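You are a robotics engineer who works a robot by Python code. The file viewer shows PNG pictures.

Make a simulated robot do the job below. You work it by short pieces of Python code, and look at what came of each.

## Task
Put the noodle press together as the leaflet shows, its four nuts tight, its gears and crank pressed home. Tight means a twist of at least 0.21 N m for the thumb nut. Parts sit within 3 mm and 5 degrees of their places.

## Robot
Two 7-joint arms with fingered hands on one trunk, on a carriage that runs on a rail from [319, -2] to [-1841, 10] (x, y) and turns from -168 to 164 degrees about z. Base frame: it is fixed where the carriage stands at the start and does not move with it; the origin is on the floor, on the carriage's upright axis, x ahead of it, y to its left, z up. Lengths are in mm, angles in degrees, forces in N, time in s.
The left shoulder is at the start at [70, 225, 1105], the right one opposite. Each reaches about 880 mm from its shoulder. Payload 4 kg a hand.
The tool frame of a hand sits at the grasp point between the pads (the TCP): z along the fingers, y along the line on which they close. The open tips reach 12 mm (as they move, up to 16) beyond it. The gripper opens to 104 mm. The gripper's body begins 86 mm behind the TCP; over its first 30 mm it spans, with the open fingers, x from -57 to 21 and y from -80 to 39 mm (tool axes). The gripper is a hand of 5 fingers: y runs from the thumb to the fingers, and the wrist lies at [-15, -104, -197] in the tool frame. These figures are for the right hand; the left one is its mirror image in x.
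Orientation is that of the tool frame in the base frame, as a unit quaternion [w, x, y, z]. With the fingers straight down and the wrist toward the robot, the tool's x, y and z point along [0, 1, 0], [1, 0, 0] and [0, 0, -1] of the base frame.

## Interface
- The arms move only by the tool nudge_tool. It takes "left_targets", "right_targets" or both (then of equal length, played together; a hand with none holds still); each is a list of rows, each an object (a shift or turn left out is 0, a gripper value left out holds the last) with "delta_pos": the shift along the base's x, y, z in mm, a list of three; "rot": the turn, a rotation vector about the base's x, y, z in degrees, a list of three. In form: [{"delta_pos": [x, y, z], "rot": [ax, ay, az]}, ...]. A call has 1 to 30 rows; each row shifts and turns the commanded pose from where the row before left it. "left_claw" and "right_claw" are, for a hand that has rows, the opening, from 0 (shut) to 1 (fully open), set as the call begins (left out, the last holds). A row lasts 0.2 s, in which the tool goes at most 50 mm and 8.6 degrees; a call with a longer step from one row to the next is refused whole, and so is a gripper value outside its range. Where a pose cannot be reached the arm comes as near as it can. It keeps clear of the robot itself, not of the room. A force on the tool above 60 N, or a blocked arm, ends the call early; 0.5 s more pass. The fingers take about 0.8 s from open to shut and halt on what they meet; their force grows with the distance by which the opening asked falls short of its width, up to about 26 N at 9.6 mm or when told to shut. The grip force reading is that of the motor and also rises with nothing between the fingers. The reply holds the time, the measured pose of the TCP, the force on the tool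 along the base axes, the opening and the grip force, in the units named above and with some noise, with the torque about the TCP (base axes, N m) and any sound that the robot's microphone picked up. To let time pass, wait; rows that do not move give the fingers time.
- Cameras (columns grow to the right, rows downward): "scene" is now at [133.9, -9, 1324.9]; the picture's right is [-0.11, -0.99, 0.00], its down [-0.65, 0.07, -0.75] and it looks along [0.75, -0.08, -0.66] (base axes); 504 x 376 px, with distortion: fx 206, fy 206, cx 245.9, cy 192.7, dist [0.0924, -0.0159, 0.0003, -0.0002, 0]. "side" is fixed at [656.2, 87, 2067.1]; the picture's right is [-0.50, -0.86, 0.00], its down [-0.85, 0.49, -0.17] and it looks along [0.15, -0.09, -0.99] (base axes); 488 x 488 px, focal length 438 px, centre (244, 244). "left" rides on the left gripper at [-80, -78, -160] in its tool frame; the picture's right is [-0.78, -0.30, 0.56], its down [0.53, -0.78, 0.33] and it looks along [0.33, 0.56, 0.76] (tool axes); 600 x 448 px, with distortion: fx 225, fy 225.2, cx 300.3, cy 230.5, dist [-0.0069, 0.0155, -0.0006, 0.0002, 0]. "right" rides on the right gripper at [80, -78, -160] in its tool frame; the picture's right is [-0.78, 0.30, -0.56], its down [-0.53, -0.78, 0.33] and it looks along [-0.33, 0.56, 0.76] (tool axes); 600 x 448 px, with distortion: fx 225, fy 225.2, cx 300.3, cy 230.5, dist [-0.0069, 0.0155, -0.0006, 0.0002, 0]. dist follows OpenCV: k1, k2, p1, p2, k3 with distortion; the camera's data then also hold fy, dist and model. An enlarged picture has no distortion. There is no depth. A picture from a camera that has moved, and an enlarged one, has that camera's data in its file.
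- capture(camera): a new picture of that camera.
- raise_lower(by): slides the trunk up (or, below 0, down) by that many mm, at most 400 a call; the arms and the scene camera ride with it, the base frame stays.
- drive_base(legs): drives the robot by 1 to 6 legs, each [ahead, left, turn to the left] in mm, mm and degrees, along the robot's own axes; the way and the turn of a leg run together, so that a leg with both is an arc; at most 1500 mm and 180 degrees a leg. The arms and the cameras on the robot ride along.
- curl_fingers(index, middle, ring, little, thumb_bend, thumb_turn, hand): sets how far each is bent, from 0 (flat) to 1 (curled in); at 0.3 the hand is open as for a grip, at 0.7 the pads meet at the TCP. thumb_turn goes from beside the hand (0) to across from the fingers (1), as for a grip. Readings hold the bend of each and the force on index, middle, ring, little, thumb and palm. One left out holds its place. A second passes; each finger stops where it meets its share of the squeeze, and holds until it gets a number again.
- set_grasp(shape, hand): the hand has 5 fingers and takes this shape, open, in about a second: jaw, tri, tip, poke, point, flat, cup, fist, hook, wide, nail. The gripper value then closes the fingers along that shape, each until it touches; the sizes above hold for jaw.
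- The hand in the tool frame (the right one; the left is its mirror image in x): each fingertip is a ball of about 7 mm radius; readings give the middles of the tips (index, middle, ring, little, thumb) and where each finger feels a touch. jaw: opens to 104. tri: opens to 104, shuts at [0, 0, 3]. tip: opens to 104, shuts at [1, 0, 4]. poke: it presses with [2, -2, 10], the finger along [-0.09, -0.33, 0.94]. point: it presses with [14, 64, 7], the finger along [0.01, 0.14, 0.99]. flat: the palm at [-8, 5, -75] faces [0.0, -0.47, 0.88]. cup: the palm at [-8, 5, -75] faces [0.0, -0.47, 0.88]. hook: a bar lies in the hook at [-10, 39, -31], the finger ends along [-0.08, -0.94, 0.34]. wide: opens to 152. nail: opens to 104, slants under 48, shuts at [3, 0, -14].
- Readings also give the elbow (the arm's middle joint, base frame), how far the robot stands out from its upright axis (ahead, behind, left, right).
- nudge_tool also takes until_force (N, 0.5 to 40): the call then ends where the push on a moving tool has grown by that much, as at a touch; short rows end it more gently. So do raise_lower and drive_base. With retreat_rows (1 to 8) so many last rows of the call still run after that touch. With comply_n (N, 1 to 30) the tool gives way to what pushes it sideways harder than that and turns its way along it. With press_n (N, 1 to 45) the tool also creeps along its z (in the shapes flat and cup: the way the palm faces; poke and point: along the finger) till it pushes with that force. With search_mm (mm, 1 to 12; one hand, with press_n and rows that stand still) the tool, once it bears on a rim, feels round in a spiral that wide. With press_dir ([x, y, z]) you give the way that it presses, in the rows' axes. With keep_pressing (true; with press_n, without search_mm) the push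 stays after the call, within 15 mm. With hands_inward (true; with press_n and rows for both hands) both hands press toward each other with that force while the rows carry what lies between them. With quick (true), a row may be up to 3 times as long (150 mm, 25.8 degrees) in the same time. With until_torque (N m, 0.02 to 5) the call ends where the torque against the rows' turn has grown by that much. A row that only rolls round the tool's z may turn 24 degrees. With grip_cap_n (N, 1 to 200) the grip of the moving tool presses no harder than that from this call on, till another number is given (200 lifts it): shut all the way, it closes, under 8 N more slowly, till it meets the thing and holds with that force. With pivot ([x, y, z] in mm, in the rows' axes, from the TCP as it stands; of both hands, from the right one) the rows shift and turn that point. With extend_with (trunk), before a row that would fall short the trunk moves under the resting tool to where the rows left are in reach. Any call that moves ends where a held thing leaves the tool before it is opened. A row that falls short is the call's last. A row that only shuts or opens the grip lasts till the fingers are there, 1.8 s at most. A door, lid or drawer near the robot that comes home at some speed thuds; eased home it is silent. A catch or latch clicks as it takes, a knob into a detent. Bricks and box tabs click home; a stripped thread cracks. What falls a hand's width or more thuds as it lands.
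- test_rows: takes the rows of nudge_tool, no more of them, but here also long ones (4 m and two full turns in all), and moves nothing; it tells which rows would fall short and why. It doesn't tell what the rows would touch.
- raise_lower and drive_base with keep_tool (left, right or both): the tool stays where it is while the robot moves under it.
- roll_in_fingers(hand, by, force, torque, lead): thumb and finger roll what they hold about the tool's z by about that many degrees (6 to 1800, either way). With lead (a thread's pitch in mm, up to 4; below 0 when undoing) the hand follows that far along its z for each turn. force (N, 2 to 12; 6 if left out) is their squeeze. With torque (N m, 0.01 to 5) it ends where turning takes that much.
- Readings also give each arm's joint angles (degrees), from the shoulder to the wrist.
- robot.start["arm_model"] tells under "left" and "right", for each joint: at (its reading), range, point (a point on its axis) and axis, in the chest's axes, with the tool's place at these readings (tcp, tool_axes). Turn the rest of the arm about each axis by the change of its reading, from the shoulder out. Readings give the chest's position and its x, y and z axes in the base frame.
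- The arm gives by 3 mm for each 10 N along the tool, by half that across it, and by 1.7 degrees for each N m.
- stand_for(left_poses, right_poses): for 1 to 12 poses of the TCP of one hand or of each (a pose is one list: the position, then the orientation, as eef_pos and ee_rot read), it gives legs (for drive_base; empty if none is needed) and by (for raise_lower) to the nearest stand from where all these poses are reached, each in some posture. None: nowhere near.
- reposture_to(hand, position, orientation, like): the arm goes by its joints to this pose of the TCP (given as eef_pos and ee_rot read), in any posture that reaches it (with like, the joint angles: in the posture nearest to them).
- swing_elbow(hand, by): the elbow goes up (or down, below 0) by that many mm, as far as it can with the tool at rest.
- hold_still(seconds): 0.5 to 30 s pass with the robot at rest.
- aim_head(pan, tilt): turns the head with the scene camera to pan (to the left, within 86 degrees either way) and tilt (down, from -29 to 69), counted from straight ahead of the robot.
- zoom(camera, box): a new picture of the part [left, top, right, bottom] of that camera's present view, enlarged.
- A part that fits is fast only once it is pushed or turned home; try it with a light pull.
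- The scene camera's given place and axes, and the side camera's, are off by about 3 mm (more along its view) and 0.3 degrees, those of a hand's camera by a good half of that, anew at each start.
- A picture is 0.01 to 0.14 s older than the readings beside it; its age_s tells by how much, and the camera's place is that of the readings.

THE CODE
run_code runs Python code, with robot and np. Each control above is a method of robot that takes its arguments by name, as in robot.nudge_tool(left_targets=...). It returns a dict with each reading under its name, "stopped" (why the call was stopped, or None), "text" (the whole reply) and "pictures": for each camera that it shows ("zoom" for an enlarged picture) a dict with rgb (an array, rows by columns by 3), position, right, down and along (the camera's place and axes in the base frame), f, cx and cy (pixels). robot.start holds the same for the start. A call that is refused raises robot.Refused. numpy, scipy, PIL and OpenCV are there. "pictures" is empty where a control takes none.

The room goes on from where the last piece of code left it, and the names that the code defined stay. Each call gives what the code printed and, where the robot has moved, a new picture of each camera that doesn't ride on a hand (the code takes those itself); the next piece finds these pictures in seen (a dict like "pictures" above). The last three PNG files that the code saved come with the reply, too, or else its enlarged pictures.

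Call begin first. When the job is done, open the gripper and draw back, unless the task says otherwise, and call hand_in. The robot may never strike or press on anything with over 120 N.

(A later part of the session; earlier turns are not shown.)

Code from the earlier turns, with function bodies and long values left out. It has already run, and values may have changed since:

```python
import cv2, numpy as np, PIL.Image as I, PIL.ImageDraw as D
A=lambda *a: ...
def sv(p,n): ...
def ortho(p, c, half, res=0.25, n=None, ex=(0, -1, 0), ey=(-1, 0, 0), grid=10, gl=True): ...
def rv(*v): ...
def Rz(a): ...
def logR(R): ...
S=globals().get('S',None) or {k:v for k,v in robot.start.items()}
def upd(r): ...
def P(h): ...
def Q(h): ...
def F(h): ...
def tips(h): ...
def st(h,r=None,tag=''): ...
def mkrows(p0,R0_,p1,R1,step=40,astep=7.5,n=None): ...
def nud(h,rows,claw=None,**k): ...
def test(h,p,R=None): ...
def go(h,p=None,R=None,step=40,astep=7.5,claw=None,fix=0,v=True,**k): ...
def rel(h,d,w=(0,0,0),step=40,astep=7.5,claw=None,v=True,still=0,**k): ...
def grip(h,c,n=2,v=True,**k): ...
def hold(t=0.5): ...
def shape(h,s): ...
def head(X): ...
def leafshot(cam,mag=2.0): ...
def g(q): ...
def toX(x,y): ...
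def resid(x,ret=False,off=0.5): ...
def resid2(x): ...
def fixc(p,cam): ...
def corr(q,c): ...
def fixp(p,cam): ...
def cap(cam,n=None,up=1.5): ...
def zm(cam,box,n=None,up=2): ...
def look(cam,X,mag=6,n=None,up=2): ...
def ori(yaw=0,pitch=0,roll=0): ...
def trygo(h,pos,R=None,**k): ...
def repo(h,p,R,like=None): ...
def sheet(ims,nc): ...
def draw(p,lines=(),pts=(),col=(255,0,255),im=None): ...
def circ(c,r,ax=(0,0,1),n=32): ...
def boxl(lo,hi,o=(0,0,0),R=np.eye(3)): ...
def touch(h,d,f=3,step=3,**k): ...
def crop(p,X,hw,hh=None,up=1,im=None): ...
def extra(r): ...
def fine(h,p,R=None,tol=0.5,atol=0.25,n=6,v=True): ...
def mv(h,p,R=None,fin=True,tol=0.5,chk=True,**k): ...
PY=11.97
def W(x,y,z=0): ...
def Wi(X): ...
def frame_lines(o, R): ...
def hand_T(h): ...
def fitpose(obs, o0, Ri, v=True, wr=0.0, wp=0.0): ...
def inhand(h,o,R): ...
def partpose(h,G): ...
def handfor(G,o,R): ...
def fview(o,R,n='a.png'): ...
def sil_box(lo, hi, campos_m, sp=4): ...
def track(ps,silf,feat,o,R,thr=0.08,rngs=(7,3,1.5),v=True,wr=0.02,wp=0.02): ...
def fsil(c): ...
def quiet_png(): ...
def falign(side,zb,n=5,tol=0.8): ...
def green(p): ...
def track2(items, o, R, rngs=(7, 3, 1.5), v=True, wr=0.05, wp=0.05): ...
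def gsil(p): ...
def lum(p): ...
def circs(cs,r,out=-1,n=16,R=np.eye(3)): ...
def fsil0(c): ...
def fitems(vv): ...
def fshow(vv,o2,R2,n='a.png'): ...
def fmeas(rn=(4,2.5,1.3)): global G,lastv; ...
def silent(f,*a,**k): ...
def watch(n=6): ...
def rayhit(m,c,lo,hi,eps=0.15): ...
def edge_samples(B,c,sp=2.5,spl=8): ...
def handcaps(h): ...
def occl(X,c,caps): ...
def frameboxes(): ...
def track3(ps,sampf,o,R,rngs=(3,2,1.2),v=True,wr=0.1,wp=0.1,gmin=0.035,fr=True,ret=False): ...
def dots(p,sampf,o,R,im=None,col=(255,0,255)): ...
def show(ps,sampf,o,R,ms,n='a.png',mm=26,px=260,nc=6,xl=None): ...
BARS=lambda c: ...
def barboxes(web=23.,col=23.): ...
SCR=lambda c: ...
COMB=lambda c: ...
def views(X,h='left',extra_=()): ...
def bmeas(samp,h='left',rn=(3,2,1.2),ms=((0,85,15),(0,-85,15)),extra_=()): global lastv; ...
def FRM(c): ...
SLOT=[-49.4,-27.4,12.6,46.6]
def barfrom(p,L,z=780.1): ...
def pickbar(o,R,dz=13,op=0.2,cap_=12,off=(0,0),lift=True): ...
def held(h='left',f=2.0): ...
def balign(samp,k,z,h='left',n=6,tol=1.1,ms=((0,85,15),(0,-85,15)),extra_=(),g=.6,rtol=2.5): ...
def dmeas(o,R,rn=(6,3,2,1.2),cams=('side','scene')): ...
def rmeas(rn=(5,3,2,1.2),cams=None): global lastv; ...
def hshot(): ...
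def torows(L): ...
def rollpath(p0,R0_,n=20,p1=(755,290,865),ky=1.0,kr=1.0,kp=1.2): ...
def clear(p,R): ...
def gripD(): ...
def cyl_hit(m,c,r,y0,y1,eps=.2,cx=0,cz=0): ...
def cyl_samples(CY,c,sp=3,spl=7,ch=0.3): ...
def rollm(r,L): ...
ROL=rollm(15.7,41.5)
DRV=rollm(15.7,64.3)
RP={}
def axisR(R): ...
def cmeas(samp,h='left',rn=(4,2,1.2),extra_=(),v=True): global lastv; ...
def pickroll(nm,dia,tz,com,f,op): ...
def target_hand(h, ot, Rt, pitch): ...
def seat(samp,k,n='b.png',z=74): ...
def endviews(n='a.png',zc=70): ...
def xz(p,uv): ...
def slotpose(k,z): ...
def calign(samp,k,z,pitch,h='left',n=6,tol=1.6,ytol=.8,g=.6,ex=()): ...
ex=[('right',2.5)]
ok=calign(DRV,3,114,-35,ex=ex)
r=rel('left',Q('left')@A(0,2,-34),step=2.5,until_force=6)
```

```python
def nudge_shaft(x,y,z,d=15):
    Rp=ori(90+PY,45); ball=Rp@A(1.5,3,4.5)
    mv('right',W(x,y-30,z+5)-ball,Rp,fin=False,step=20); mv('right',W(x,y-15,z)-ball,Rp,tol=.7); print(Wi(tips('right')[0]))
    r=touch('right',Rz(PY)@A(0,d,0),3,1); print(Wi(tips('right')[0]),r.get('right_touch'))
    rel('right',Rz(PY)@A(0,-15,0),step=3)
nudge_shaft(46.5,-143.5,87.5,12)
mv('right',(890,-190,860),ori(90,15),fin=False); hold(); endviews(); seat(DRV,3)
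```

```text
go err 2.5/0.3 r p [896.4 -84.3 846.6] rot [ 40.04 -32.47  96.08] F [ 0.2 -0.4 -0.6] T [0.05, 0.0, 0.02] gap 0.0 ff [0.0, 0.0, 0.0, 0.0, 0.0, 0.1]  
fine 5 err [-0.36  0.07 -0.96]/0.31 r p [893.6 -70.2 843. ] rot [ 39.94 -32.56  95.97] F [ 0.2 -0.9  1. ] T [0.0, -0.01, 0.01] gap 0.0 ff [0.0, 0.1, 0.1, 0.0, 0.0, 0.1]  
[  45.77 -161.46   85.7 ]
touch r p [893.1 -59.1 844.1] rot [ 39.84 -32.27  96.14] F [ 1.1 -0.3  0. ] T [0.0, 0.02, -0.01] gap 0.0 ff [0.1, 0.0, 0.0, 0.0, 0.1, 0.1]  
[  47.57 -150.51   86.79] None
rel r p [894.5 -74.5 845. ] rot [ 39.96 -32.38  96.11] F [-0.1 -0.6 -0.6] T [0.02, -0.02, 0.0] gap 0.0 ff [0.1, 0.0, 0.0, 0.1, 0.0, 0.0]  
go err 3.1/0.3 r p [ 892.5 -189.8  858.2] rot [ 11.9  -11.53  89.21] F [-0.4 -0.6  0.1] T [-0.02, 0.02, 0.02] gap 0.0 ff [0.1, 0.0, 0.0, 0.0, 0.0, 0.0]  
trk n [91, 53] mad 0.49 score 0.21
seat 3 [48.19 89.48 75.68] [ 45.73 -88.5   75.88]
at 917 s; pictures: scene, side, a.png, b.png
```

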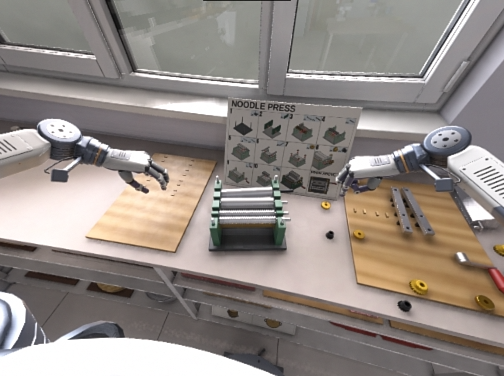

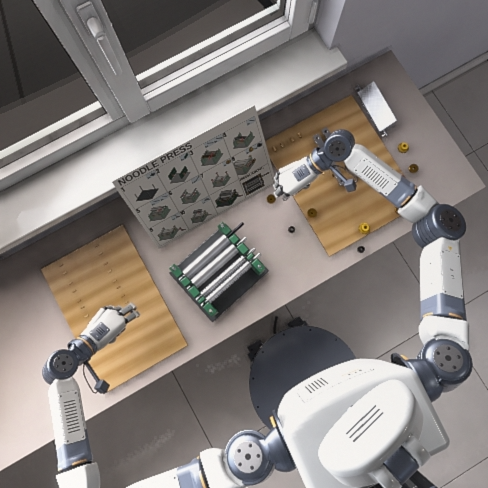

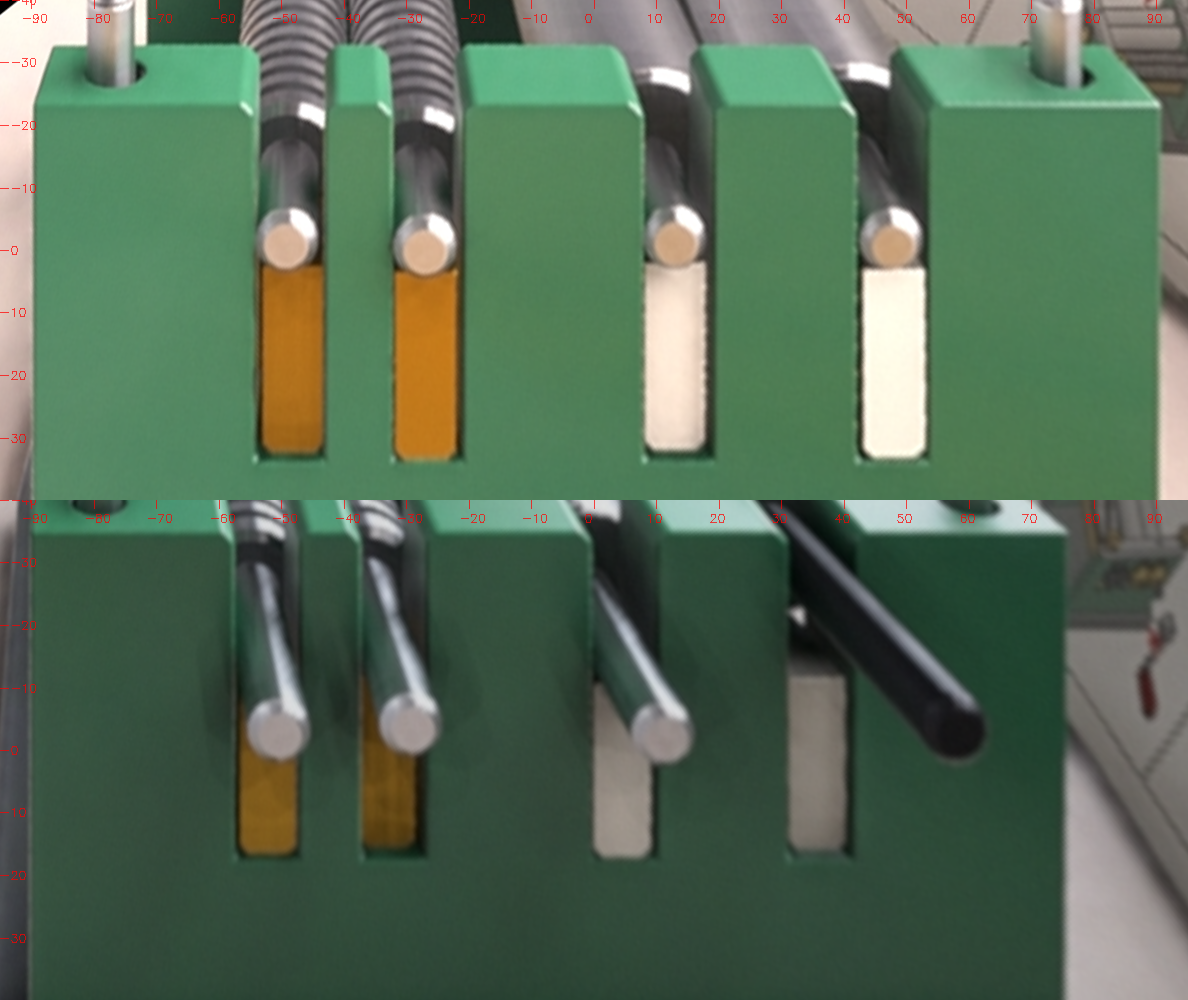

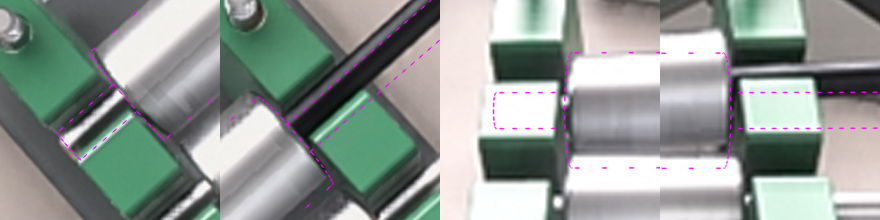

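```python
nudge_shaft(46.5,-143.5,88,17)
mv('right',(890,-190,860),ori(90,15),fin=False); hold(); endviews(); seat(DRV,3)
```

```text
go err 2.7/0.4 r p [896.1 -83.  851. ] rot [ 39.42 -32.23  95.85] F [-0.5  1.3 -0.1] T [0.02, 0.0, -0.01] gap 0.0 ff [0.0, 0.0, 0.1, 0.0, 0.0, 0.1]  
fine 5 err [ 0.14  0.77 -1.16]/0.26 r p [894.1 -69.5 843.3] rot [ 39.75 -31.99  95.96] F [-0.4 -1.3  0. ] T [0.0, 0.01, -0.07] gap 0.0 ff [0.0, 0.0, 0.1, 0.0, 0.0, 0.0]  
[  46.39 -160.89   85.99]
touch r p [890.1 -54.1 845.4] rot [ 39.75 -31.99  95.96] F [0.7 0.1 0.6] T [0.01, -0.03, -0.02] gap 0.0 ff [0.0, 0.1, 0.0, 0.1, 0.0, 0.1]  
[  45.67 -145.     88.09] None
rel r p [893.2 -68.7 845. ] rot [ 39.83 -32.07  95.93] F [-0.7  0.6 -0.6] T [0.02, -0.01, 0.04] gap 0.0 ff [0.1, 0.0, 0.1, 0.0, 0.1, 0.0]  
go err 1.1/0.3 r p [ 889.  -189.9  859.5] rot [ 12.01 -11.83  89.66] F [ 0.6  0.6 -0.1] T [-0.01, -0.01, 0.0] gap 0.0 ff [0.1, 0.0, 0.0, 0.0, 0.0, 0.0]  
trk n [132, 69] mad 0.26 score 0.48
seat 3 [47.96 91.22 72.61] [ 47.84 -86.76  70.05]
at 930 s; pictures: scene, side, a.png, b.png
```

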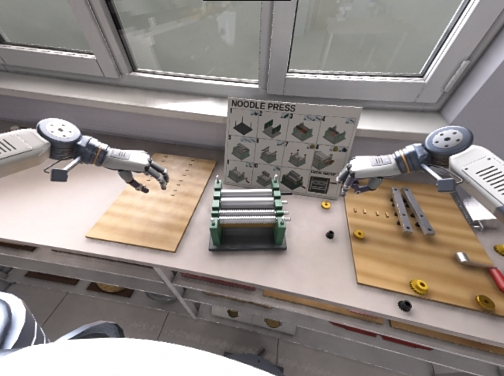

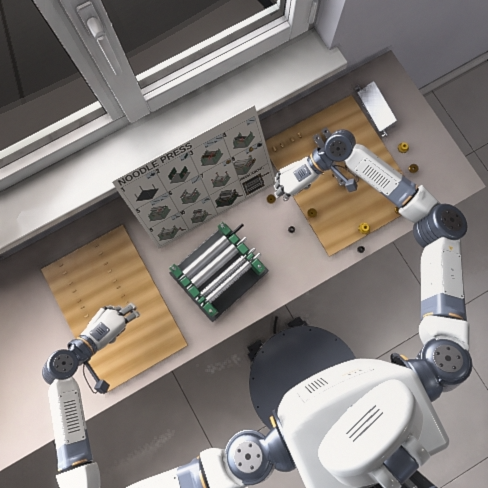

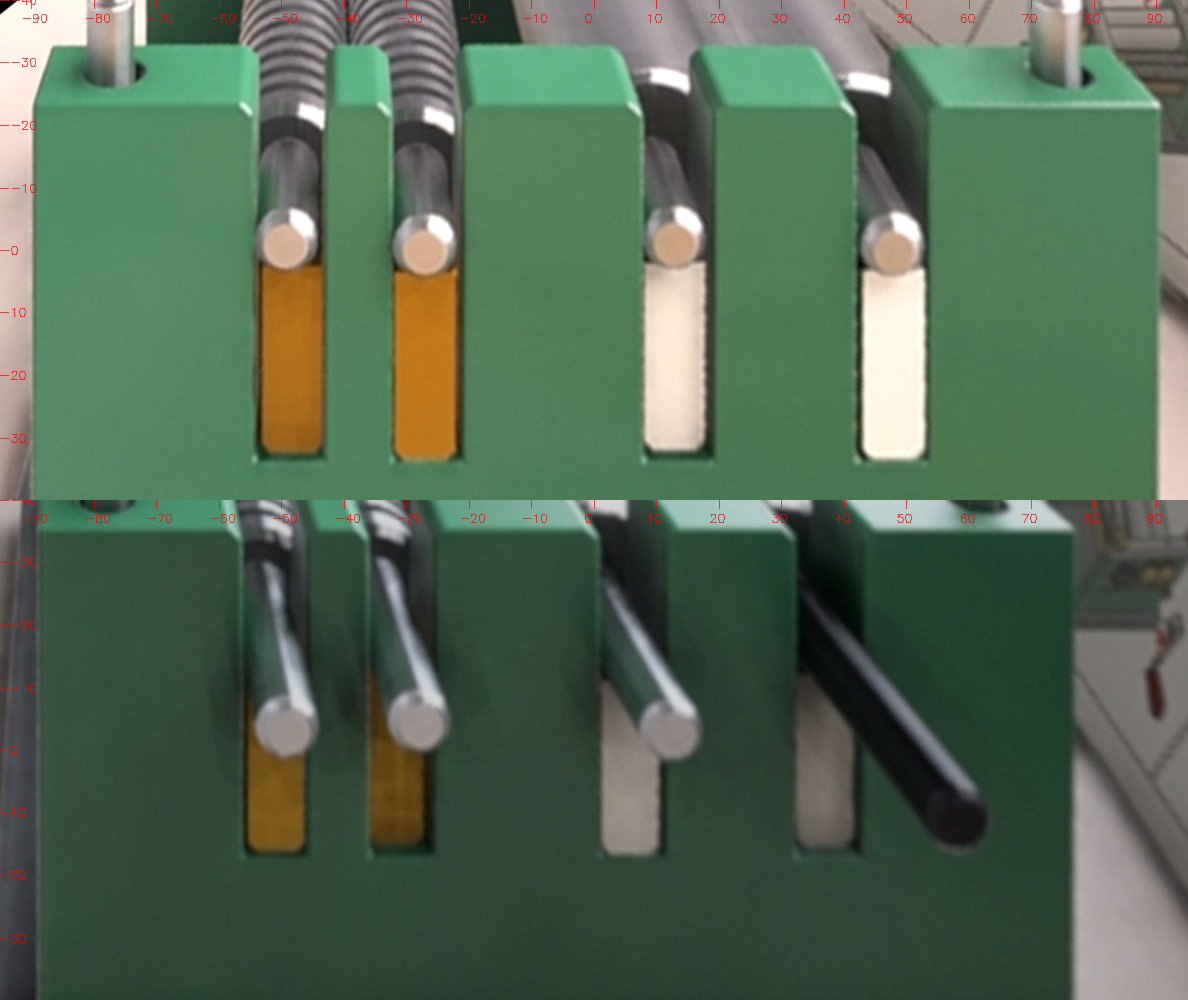

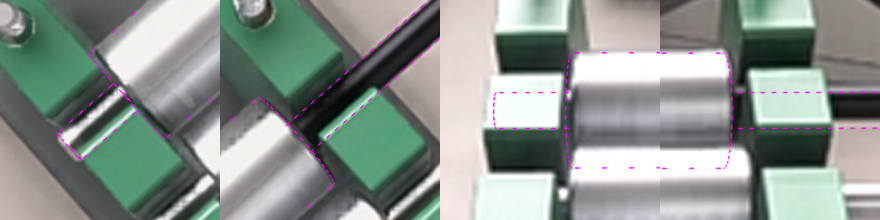

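```python
mv('left',(760,450,1000),ori(-20),fin=False)
go('right',(860,-220,950),ori(80)); mv('right',(720,-480,1000),ori(50),fin=False); shape('right','tri'); grip('right',.3,2,v=False)
r=upd(robot.drive_base(legs=[[0,0,16]])); print(S['robot x, y, heading'],P('left'),P('right'))
mv('right',(780,-520,950),ori(50),fin=False)
head((950,-400,770)); hold()
c_sd=look('side',(945,-410,775),6,None,2); c_sc=look('scene',(945,-410,770),5,'b.png',2); c_r=look('right',(945,-410,770),2.5,'c.png',1.8)
ortho(c_sd,(945,-410,778.3),(60,100),.2,'a.png',gl=False)
```

```text
go err 3.9/0.7 l p [757.1 452.6 999.7] rot [  0.08   0.41 -19.38] F [-0.1 -0.8 -0.7] T [0.0, -0.02, -0.02] gap 41.3 ff [0.0, 0.0, 0.0, 0.0, 0.0, 0.0]  
go err 3.9/0.3 r p [ 862.6 -219.4  952.8] rot [-0.26 -0.09 80.02] F [-1.2  0.5  0.3] T [0.01, -0.01, 0.01] gap 0.0 ff [0.1, 0.0, 0.0, 0.1, 0.0, 0.1]  
go err 3.5/0.3 r p [ 719.2 -480.7  996.7] rot [-0.08 -0.08 49.76] F [ 0.5 -0.5  0. ] T [0.01, 0.0, 0.0] gap 0.0 ff [0.1, 0.0, 0.1, 0.0, 0.1, 0.0]  
tri r p [ 719.2 -480.2  996.9] rot [-0.25 -0.25 49.87] F [ 0.5  1.7 -0.2] T [0.01, -0.01, 0.02] gap 95.2 ff [0.0, 0.0, 0.1, 0.0, 0.0, 0.0]  
[307.9, -3.1, 10.3] [ 613.3  558.9 1001.5] [ 836.3 -344.9  997.1]
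go err 4.5/0.6 r p [ 782.5 -522.8  952.5] rot [ 0.33 -0.5  49.76] F [ 0.6 -0.9  0.7] T [-0.01, 0.03, -0.02] gap 30.2 ff [0.1, 0.1, 0.1, 0.0, 0.0, 0.0]
at 943 s; pictures: scene, side, b.png, c.png, a.png
```

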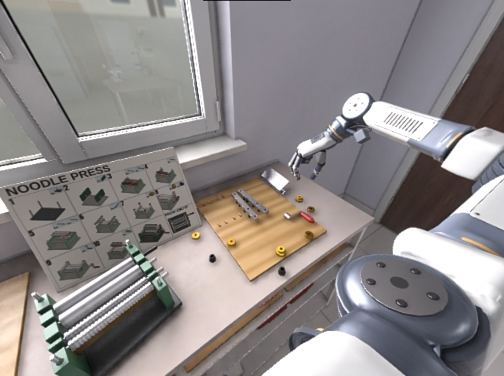

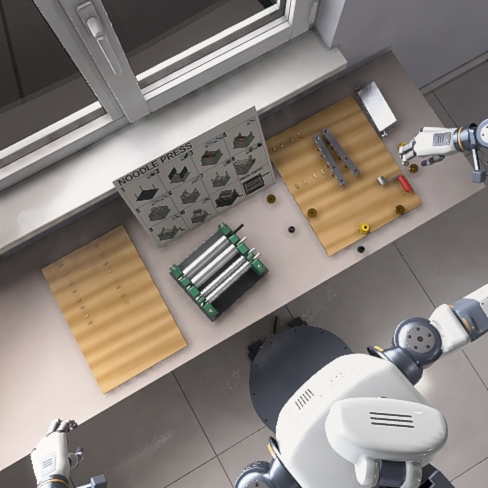

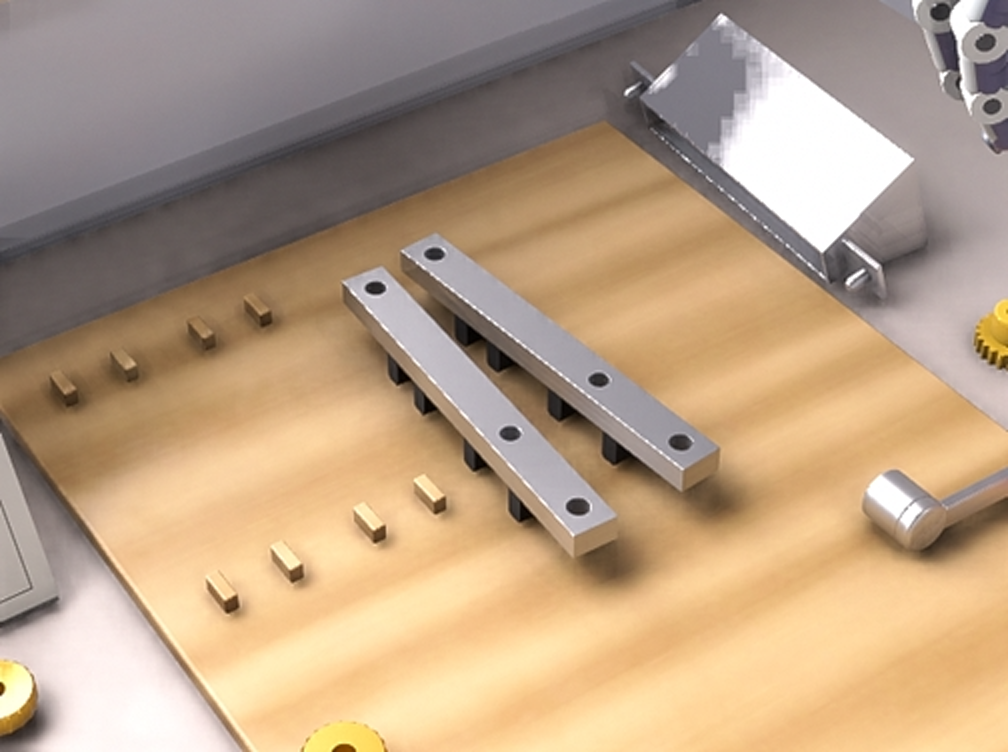

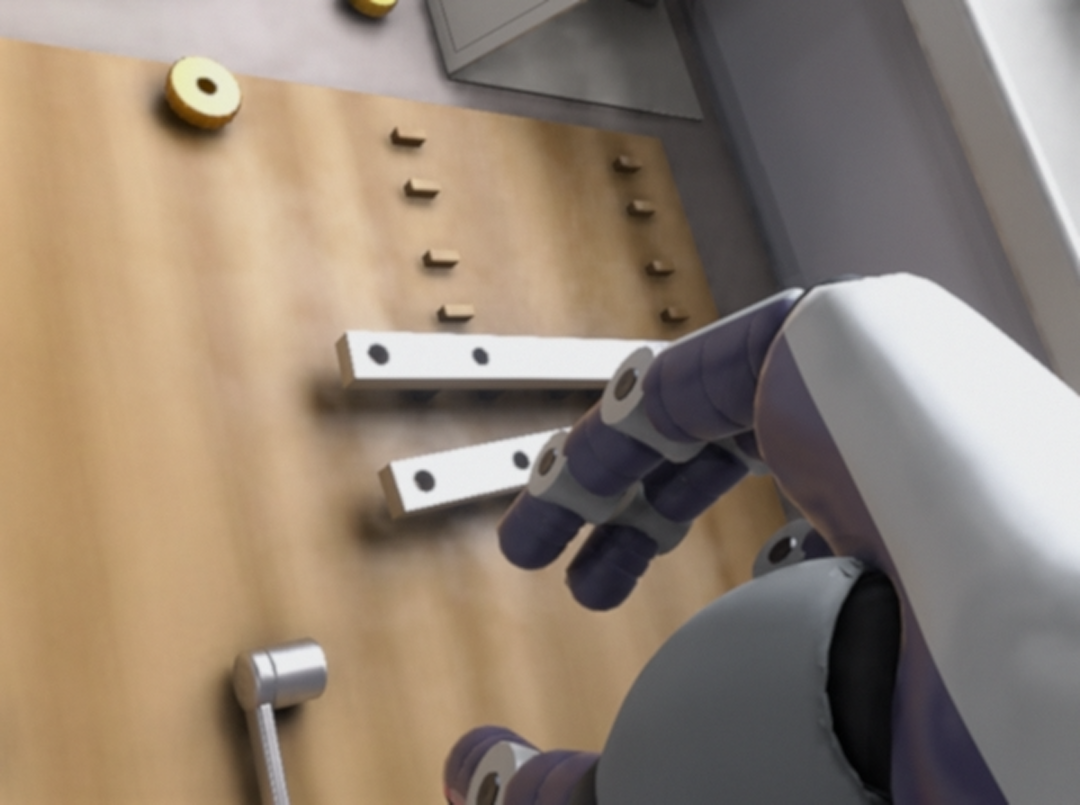

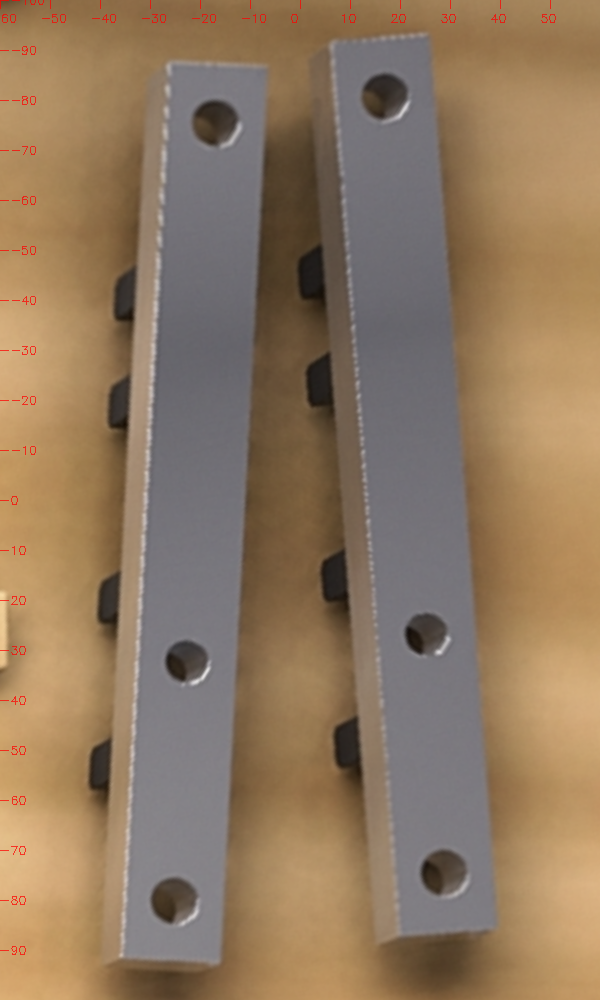

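```python
src9=r'''
def CAPM(c):
    B=[((-89.7,-9.8,-9.5),(89.7,9.8,0))]+[((x-4.7,-7.5,-27),(x+4.7,7.5,-9.5)) for x in SLOT]
    m,d=edge_samples(B,c,3,5); k=~((np.abs(m[:,2]+9.5)<.1)&(np.abs(m[:,1])<9)&(np.abs(m[:,0])<89)); m,d=m[k],d[k]
    if c[2]>0:
        L=circs([(-77.7,0,0),(77.7,0,0)],4.8,n=18)+circs([(29.6,0,0)],4.4,n=14); m=np.r_[m,A([l[0] for l in L])]; d=np.r_[d,A([l[1] for l in L])]
    return m,d
'''
open('lib9.py','w').write(src9); exec(src9)
CP={}
for nm,c,y in [('C1',(942.6,-388.9,778.3),177),('C2',(948.05,-433,778.3),184.4)]:
    o,R=track3([c_sd,c_sc,c_r],CAPM,A(c),Rz(y),rngs=(2,1.2)); CP[nm]=(o,R); print(nm,o,logR(R@Rz(-y)))
show([c_sd,c_sc,c_r],CAPM,o,R,[(70,0,-5),(12,0,-15),(-70,0,-5)],px=200,nc=9)
o,R=CP['C2']; Rg=ori(-90+4.4,1)
print(S['right_joint angles'])
def path_test(h,L): print(robot.test_rows(**{h+'_targets':torows([(P(h),Q(h))]+L)})['text'].split('\n')[0][:250])
path_test('right',[(A(900,-450,900),ori(0)),(o+A(0,0,80),Rg),(o,Rg),(o+A(0,0,100),Rg),(A(880,-300,900),ori(0)),(W(0,-90,170),ori(102)),(W(0,-90,100),ori(102))])
path_test('right',[(A(900,-450,900),ori(0)),(o+A(0,0,80),Rg),(o,Rg),(o+A(0,0,100),Rg),(A(880,-300,900),ori(0)),(W(0,90,170),ori(102)),(W(0,90,100),ori(102))])
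```

```text
trk n [217, 223, 112] mad 0.44 score 0.33
C1 [ 943.01 -389.32  777.14] [ 2.94 -0.45  0.14]
trk n [221, 217, 84] mad 0.44 score 0.35
C2 [ 948.31 -432.87  777.52] [ 1.25 -0.21  0.37]
[71.0, 106.0, -69.2, 86.7, 127.3, -73.3, -61.7]
every row is in reach
every row is in reach
at 943 s; pictures: scene, side, a.png
```

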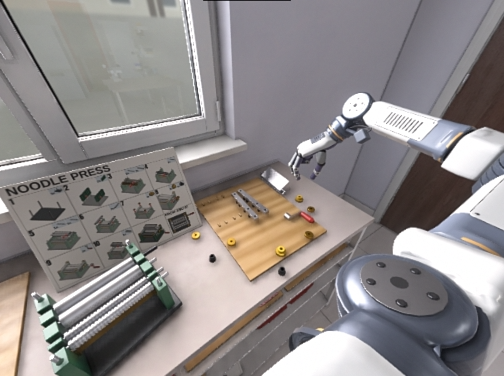

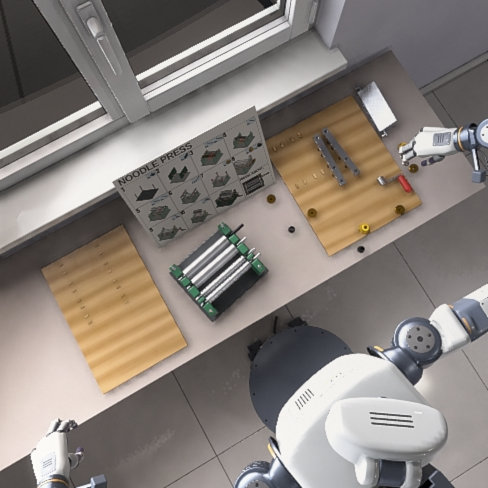

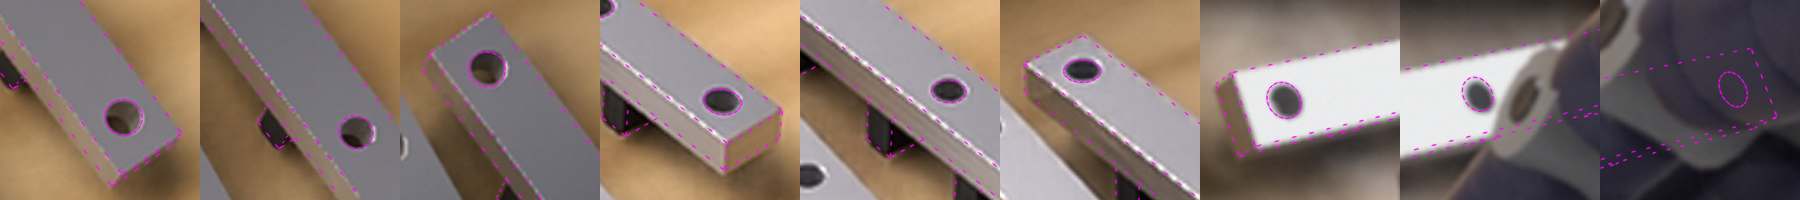

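```python
import inspect
import glob,os
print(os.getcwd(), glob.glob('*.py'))
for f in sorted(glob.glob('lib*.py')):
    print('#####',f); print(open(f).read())
```

```text
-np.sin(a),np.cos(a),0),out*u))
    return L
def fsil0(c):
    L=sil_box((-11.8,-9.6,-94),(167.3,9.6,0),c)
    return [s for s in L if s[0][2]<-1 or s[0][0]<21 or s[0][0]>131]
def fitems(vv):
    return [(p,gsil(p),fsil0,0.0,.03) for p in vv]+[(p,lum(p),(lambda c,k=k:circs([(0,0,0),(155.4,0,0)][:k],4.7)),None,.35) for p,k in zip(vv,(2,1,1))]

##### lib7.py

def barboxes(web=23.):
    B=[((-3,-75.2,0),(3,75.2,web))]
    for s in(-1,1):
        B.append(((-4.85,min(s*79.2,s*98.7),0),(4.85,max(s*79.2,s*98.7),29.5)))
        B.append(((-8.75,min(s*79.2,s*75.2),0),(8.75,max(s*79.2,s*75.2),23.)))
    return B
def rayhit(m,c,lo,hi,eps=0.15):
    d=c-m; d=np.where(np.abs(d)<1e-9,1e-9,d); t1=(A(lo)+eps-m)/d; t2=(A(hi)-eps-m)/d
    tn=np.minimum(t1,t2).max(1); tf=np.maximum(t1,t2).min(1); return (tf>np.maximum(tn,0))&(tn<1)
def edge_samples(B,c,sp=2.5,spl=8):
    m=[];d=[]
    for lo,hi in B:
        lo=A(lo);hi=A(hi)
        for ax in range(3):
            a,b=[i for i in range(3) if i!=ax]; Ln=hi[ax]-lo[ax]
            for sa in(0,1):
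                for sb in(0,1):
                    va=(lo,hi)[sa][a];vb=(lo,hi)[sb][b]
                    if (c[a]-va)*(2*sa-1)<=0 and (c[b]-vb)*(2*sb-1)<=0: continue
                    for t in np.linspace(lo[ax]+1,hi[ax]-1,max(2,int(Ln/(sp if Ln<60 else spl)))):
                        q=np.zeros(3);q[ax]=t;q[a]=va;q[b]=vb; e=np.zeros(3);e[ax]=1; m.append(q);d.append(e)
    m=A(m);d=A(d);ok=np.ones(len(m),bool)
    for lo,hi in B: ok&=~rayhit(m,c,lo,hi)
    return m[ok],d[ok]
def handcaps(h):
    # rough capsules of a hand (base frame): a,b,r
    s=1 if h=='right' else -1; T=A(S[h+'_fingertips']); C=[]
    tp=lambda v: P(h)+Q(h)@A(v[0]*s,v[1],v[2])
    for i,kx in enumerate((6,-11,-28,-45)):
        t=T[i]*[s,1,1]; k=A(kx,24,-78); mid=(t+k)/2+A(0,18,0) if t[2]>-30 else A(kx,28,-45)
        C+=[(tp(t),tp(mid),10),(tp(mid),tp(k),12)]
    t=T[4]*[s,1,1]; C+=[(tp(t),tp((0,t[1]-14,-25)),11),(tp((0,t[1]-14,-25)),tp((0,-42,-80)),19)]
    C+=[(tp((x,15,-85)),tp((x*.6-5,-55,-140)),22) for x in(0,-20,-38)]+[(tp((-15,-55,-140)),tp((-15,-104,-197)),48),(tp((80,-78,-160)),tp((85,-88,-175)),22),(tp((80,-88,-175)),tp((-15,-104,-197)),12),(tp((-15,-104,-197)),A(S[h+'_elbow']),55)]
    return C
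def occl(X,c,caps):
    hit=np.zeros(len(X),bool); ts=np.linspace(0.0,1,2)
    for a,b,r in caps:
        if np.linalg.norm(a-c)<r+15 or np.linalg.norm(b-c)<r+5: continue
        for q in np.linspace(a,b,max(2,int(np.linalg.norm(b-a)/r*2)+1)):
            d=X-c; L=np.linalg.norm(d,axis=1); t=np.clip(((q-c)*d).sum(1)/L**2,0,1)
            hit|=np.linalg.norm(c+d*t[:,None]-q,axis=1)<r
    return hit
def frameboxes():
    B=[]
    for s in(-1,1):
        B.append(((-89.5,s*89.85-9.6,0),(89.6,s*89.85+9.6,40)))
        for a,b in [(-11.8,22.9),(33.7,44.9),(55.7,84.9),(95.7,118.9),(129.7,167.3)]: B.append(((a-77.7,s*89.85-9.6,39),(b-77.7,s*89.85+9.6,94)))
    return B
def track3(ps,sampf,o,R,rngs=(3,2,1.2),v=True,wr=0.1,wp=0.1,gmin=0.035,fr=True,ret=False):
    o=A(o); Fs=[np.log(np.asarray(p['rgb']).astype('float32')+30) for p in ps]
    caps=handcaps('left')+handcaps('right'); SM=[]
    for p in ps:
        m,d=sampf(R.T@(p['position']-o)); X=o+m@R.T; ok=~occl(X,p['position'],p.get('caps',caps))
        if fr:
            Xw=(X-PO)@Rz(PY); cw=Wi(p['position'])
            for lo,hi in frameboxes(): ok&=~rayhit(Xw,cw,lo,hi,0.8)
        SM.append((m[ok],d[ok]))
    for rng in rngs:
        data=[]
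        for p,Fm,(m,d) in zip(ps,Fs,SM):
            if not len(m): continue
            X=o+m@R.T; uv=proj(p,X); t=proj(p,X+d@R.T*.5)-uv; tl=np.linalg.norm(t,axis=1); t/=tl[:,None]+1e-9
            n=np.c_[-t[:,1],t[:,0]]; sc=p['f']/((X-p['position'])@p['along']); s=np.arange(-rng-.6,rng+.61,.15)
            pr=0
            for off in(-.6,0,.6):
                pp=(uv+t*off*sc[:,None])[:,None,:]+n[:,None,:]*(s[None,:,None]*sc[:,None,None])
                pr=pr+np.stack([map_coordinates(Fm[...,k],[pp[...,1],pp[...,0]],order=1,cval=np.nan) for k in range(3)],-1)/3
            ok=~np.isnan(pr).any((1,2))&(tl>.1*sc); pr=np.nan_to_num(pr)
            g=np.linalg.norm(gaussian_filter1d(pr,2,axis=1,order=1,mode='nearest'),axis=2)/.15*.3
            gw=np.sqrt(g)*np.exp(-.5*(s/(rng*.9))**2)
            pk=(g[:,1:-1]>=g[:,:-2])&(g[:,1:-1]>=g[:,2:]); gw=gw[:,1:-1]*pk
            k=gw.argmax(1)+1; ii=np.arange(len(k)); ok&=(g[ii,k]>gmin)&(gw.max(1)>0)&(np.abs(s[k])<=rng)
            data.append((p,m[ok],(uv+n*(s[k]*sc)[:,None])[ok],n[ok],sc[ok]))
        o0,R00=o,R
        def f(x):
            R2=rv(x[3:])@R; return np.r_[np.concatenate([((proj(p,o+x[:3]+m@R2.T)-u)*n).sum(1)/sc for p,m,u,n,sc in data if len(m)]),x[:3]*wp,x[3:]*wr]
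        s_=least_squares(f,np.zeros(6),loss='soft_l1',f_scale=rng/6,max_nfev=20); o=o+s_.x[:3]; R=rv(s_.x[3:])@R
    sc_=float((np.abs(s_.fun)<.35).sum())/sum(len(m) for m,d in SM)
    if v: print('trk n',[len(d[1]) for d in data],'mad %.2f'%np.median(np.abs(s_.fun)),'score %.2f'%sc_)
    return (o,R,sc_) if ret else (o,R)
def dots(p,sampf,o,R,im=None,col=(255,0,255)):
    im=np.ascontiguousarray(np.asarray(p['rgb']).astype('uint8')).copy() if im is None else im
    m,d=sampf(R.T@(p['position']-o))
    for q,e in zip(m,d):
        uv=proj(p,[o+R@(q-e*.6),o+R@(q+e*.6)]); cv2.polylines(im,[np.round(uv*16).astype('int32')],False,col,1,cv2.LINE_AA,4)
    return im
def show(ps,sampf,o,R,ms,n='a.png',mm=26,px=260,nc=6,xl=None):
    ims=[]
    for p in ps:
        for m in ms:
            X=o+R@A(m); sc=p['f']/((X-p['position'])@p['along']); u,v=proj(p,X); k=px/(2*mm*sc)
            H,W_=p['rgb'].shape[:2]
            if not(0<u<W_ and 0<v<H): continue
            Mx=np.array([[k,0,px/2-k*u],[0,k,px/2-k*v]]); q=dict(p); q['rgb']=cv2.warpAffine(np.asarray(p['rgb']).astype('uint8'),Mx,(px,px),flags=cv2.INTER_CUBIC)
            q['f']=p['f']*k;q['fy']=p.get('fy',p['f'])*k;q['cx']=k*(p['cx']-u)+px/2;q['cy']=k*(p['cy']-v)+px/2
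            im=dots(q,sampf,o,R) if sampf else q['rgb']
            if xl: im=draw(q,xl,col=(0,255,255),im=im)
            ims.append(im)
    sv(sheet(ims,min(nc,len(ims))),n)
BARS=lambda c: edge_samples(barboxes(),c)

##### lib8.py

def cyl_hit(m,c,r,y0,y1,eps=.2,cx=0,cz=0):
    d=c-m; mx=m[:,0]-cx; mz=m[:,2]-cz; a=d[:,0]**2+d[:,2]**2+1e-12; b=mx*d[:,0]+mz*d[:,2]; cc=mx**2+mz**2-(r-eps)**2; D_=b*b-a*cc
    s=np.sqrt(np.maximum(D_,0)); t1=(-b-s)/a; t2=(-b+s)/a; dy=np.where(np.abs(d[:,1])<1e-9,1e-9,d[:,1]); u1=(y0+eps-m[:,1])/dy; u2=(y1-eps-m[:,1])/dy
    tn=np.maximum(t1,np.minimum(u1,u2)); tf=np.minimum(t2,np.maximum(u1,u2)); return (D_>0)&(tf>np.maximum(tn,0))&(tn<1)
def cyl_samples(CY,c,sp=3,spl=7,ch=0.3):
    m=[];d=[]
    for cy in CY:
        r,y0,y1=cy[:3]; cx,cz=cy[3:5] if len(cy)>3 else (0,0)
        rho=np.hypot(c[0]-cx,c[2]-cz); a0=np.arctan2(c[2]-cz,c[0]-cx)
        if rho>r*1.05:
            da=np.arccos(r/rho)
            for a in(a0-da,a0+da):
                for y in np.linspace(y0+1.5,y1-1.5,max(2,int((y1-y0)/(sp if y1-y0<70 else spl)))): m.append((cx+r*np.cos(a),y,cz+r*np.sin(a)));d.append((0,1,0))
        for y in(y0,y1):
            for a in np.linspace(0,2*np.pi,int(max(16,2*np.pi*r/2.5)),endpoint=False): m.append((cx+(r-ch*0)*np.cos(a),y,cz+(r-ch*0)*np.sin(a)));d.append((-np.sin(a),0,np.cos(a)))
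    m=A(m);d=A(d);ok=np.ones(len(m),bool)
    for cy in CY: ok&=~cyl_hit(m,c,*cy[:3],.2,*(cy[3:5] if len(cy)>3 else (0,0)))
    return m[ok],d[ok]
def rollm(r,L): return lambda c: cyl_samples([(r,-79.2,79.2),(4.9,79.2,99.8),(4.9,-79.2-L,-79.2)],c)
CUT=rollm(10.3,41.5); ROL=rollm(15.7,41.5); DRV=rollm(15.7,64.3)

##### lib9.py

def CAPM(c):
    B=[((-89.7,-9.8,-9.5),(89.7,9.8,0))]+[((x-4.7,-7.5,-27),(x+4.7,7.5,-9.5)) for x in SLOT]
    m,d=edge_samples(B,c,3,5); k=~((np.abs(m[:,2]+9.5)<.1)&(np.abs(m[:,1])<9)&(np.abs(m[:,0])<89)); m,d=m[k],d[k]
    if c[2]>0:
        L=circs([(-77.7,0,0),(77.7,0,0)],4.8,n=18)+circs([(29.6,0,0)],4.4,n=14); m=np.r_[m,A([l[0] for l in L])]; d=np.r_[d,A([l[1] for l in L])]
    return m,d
at 943 s; pictures: none, as the robot has not moved
```

```python
p=cap('side'); q=cap('scene')
a=look('side',A(880,-400,760),2.2,'a.png',2)
b=look('side',W(0,0,60),4,'b.png',2)
c=look('right',A(945,-410,770),2,'c.png',2)
st()
```

```text
Traceback (most recent call last):
  File "code116", line 5, in <module>
    st()
    ~~^^
TypeError: st() missing 1 required positional argument: 'h'
at 943 s; pictures: a.png, b.png, c.png
```

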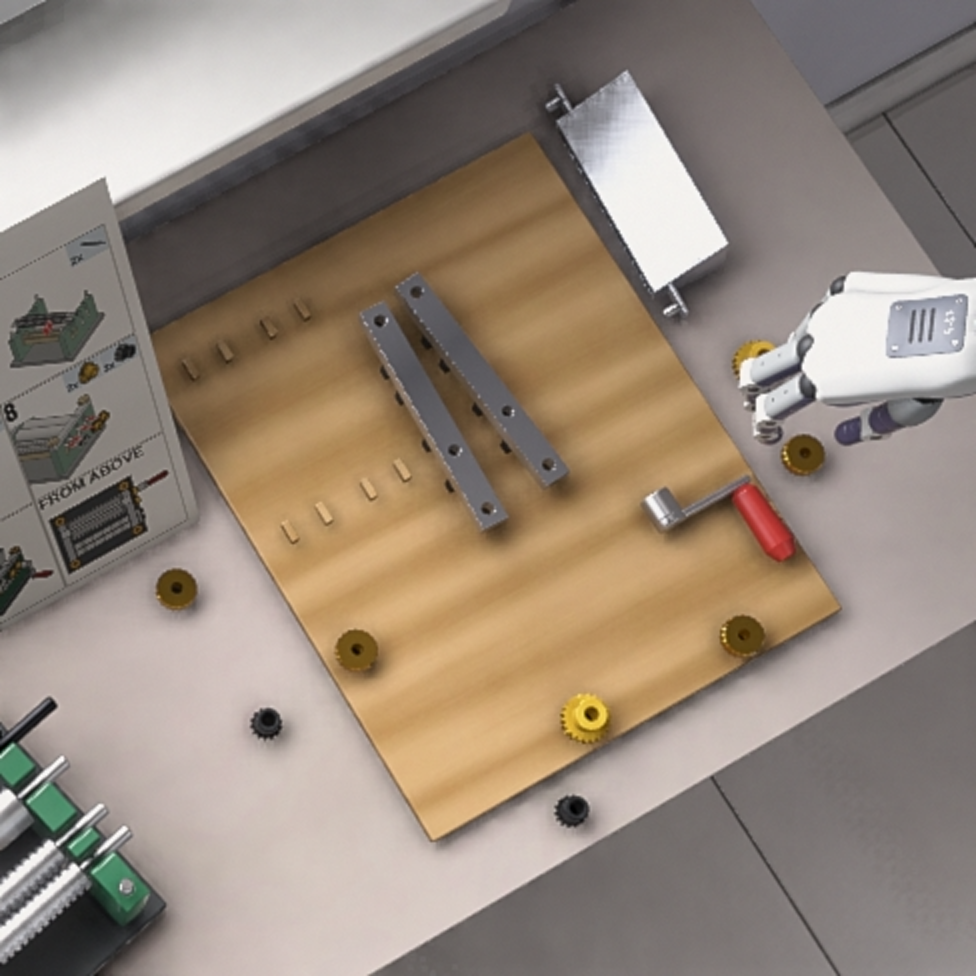

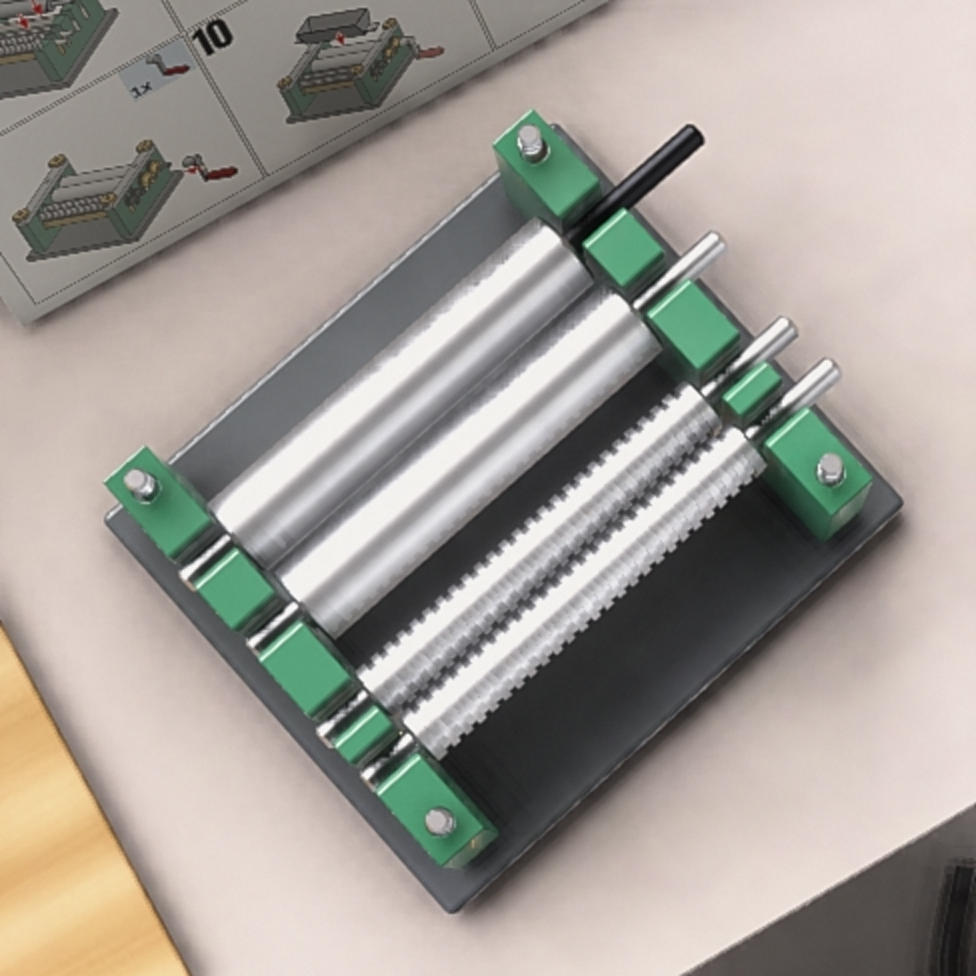

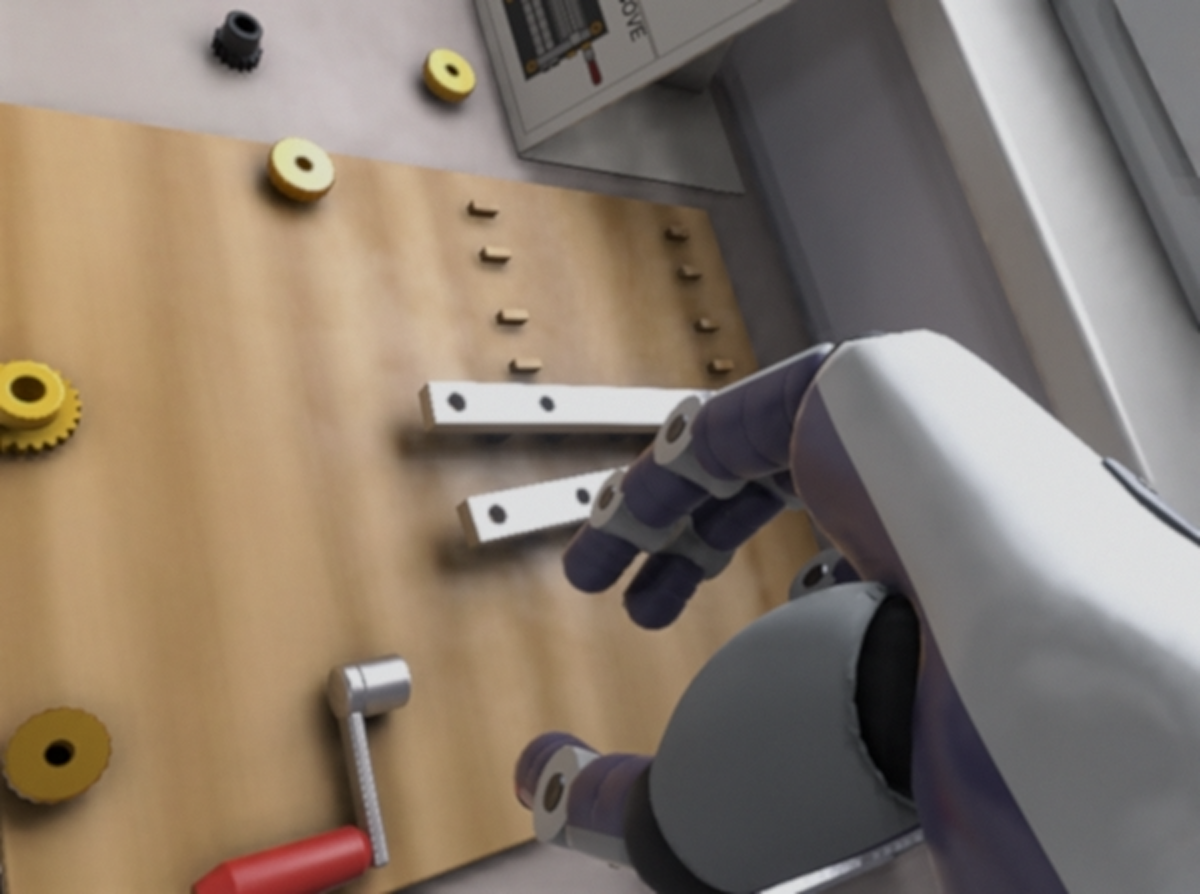

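```python
h='right'
o2,R2=CP['C2']
yaw2=np.degrees(np.arctan2(R2[1,0],R2[0,0])); print(yaw2, o2)
Rp=ori(-90+(yaw2%360-180),1)
print(path_test(h,[(A(900,-450,900),ori(0)),(o2+A(0,0,70),Rp),(o2+A(0,0,-1),Rp)]))
mv(h,A(900,-450,900),ori(0),fin=False)
mv(h,o2+A(0,0,70),Rp,claw=0.27)
print(S['right_joint angles'],S['right_elbow'],A(S['right_fingertips']))
vv=views(o2,'right')
o,R=track3(vv,CAPM,o2,R2,fr=False); print(o,logR(Rz(180)@R))
show(vv,CAPM,o,R,((77,0,-5),(0,0,-5),(-77,0,-5)),px=300,nc=3)
sv(vv[2],'b.png')
```

```text
-175.23657989913926 [ 948.31 -432.87  777.52]
every row is in reach
None
go err 3.3/0.2 r p [ 897.8 -448.4  898.1] rot [0.   0.   0.16] F [ 0.3 -1.5 -0.5] T [-0.01, 0.0, 0.0] gap 30.2 ff [0.0, 0.0, 0.0, 0.1, 0.0, 0.0]  
fine 5 err [-0.21 -1.33  0.58]/0.07 r p [ 948.1 -434.2  848.1] rot [ -0.8   -0.8  -85.18] F [-0.2  0.1 -0.7] T [-0.02, 0.0, 0.02] gap 27.6 ff [0.0, 0.1, 0.0, 0.0, 0.0, 0.1]  
[65.2, 61.5, -63.9, 82.9, 42.1, -106.5, 107.9] [633.5, -467.8, 1032.6] [[  8.7  21.3   4.2]
 [ -9.3  20.4   4.2]
 [-24.5  -7.2 -54.7]
 [-37.2  -8.5 -61.5]
 [  0.3 -23.2   2.5]]
trk n [204, 97] mad 0.48 score 0.32
[ 948.19 -432.69  777.73] [-0.67  0.07  4.06]
at 951 s; pictures: scene, side, a.png, b.png
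```

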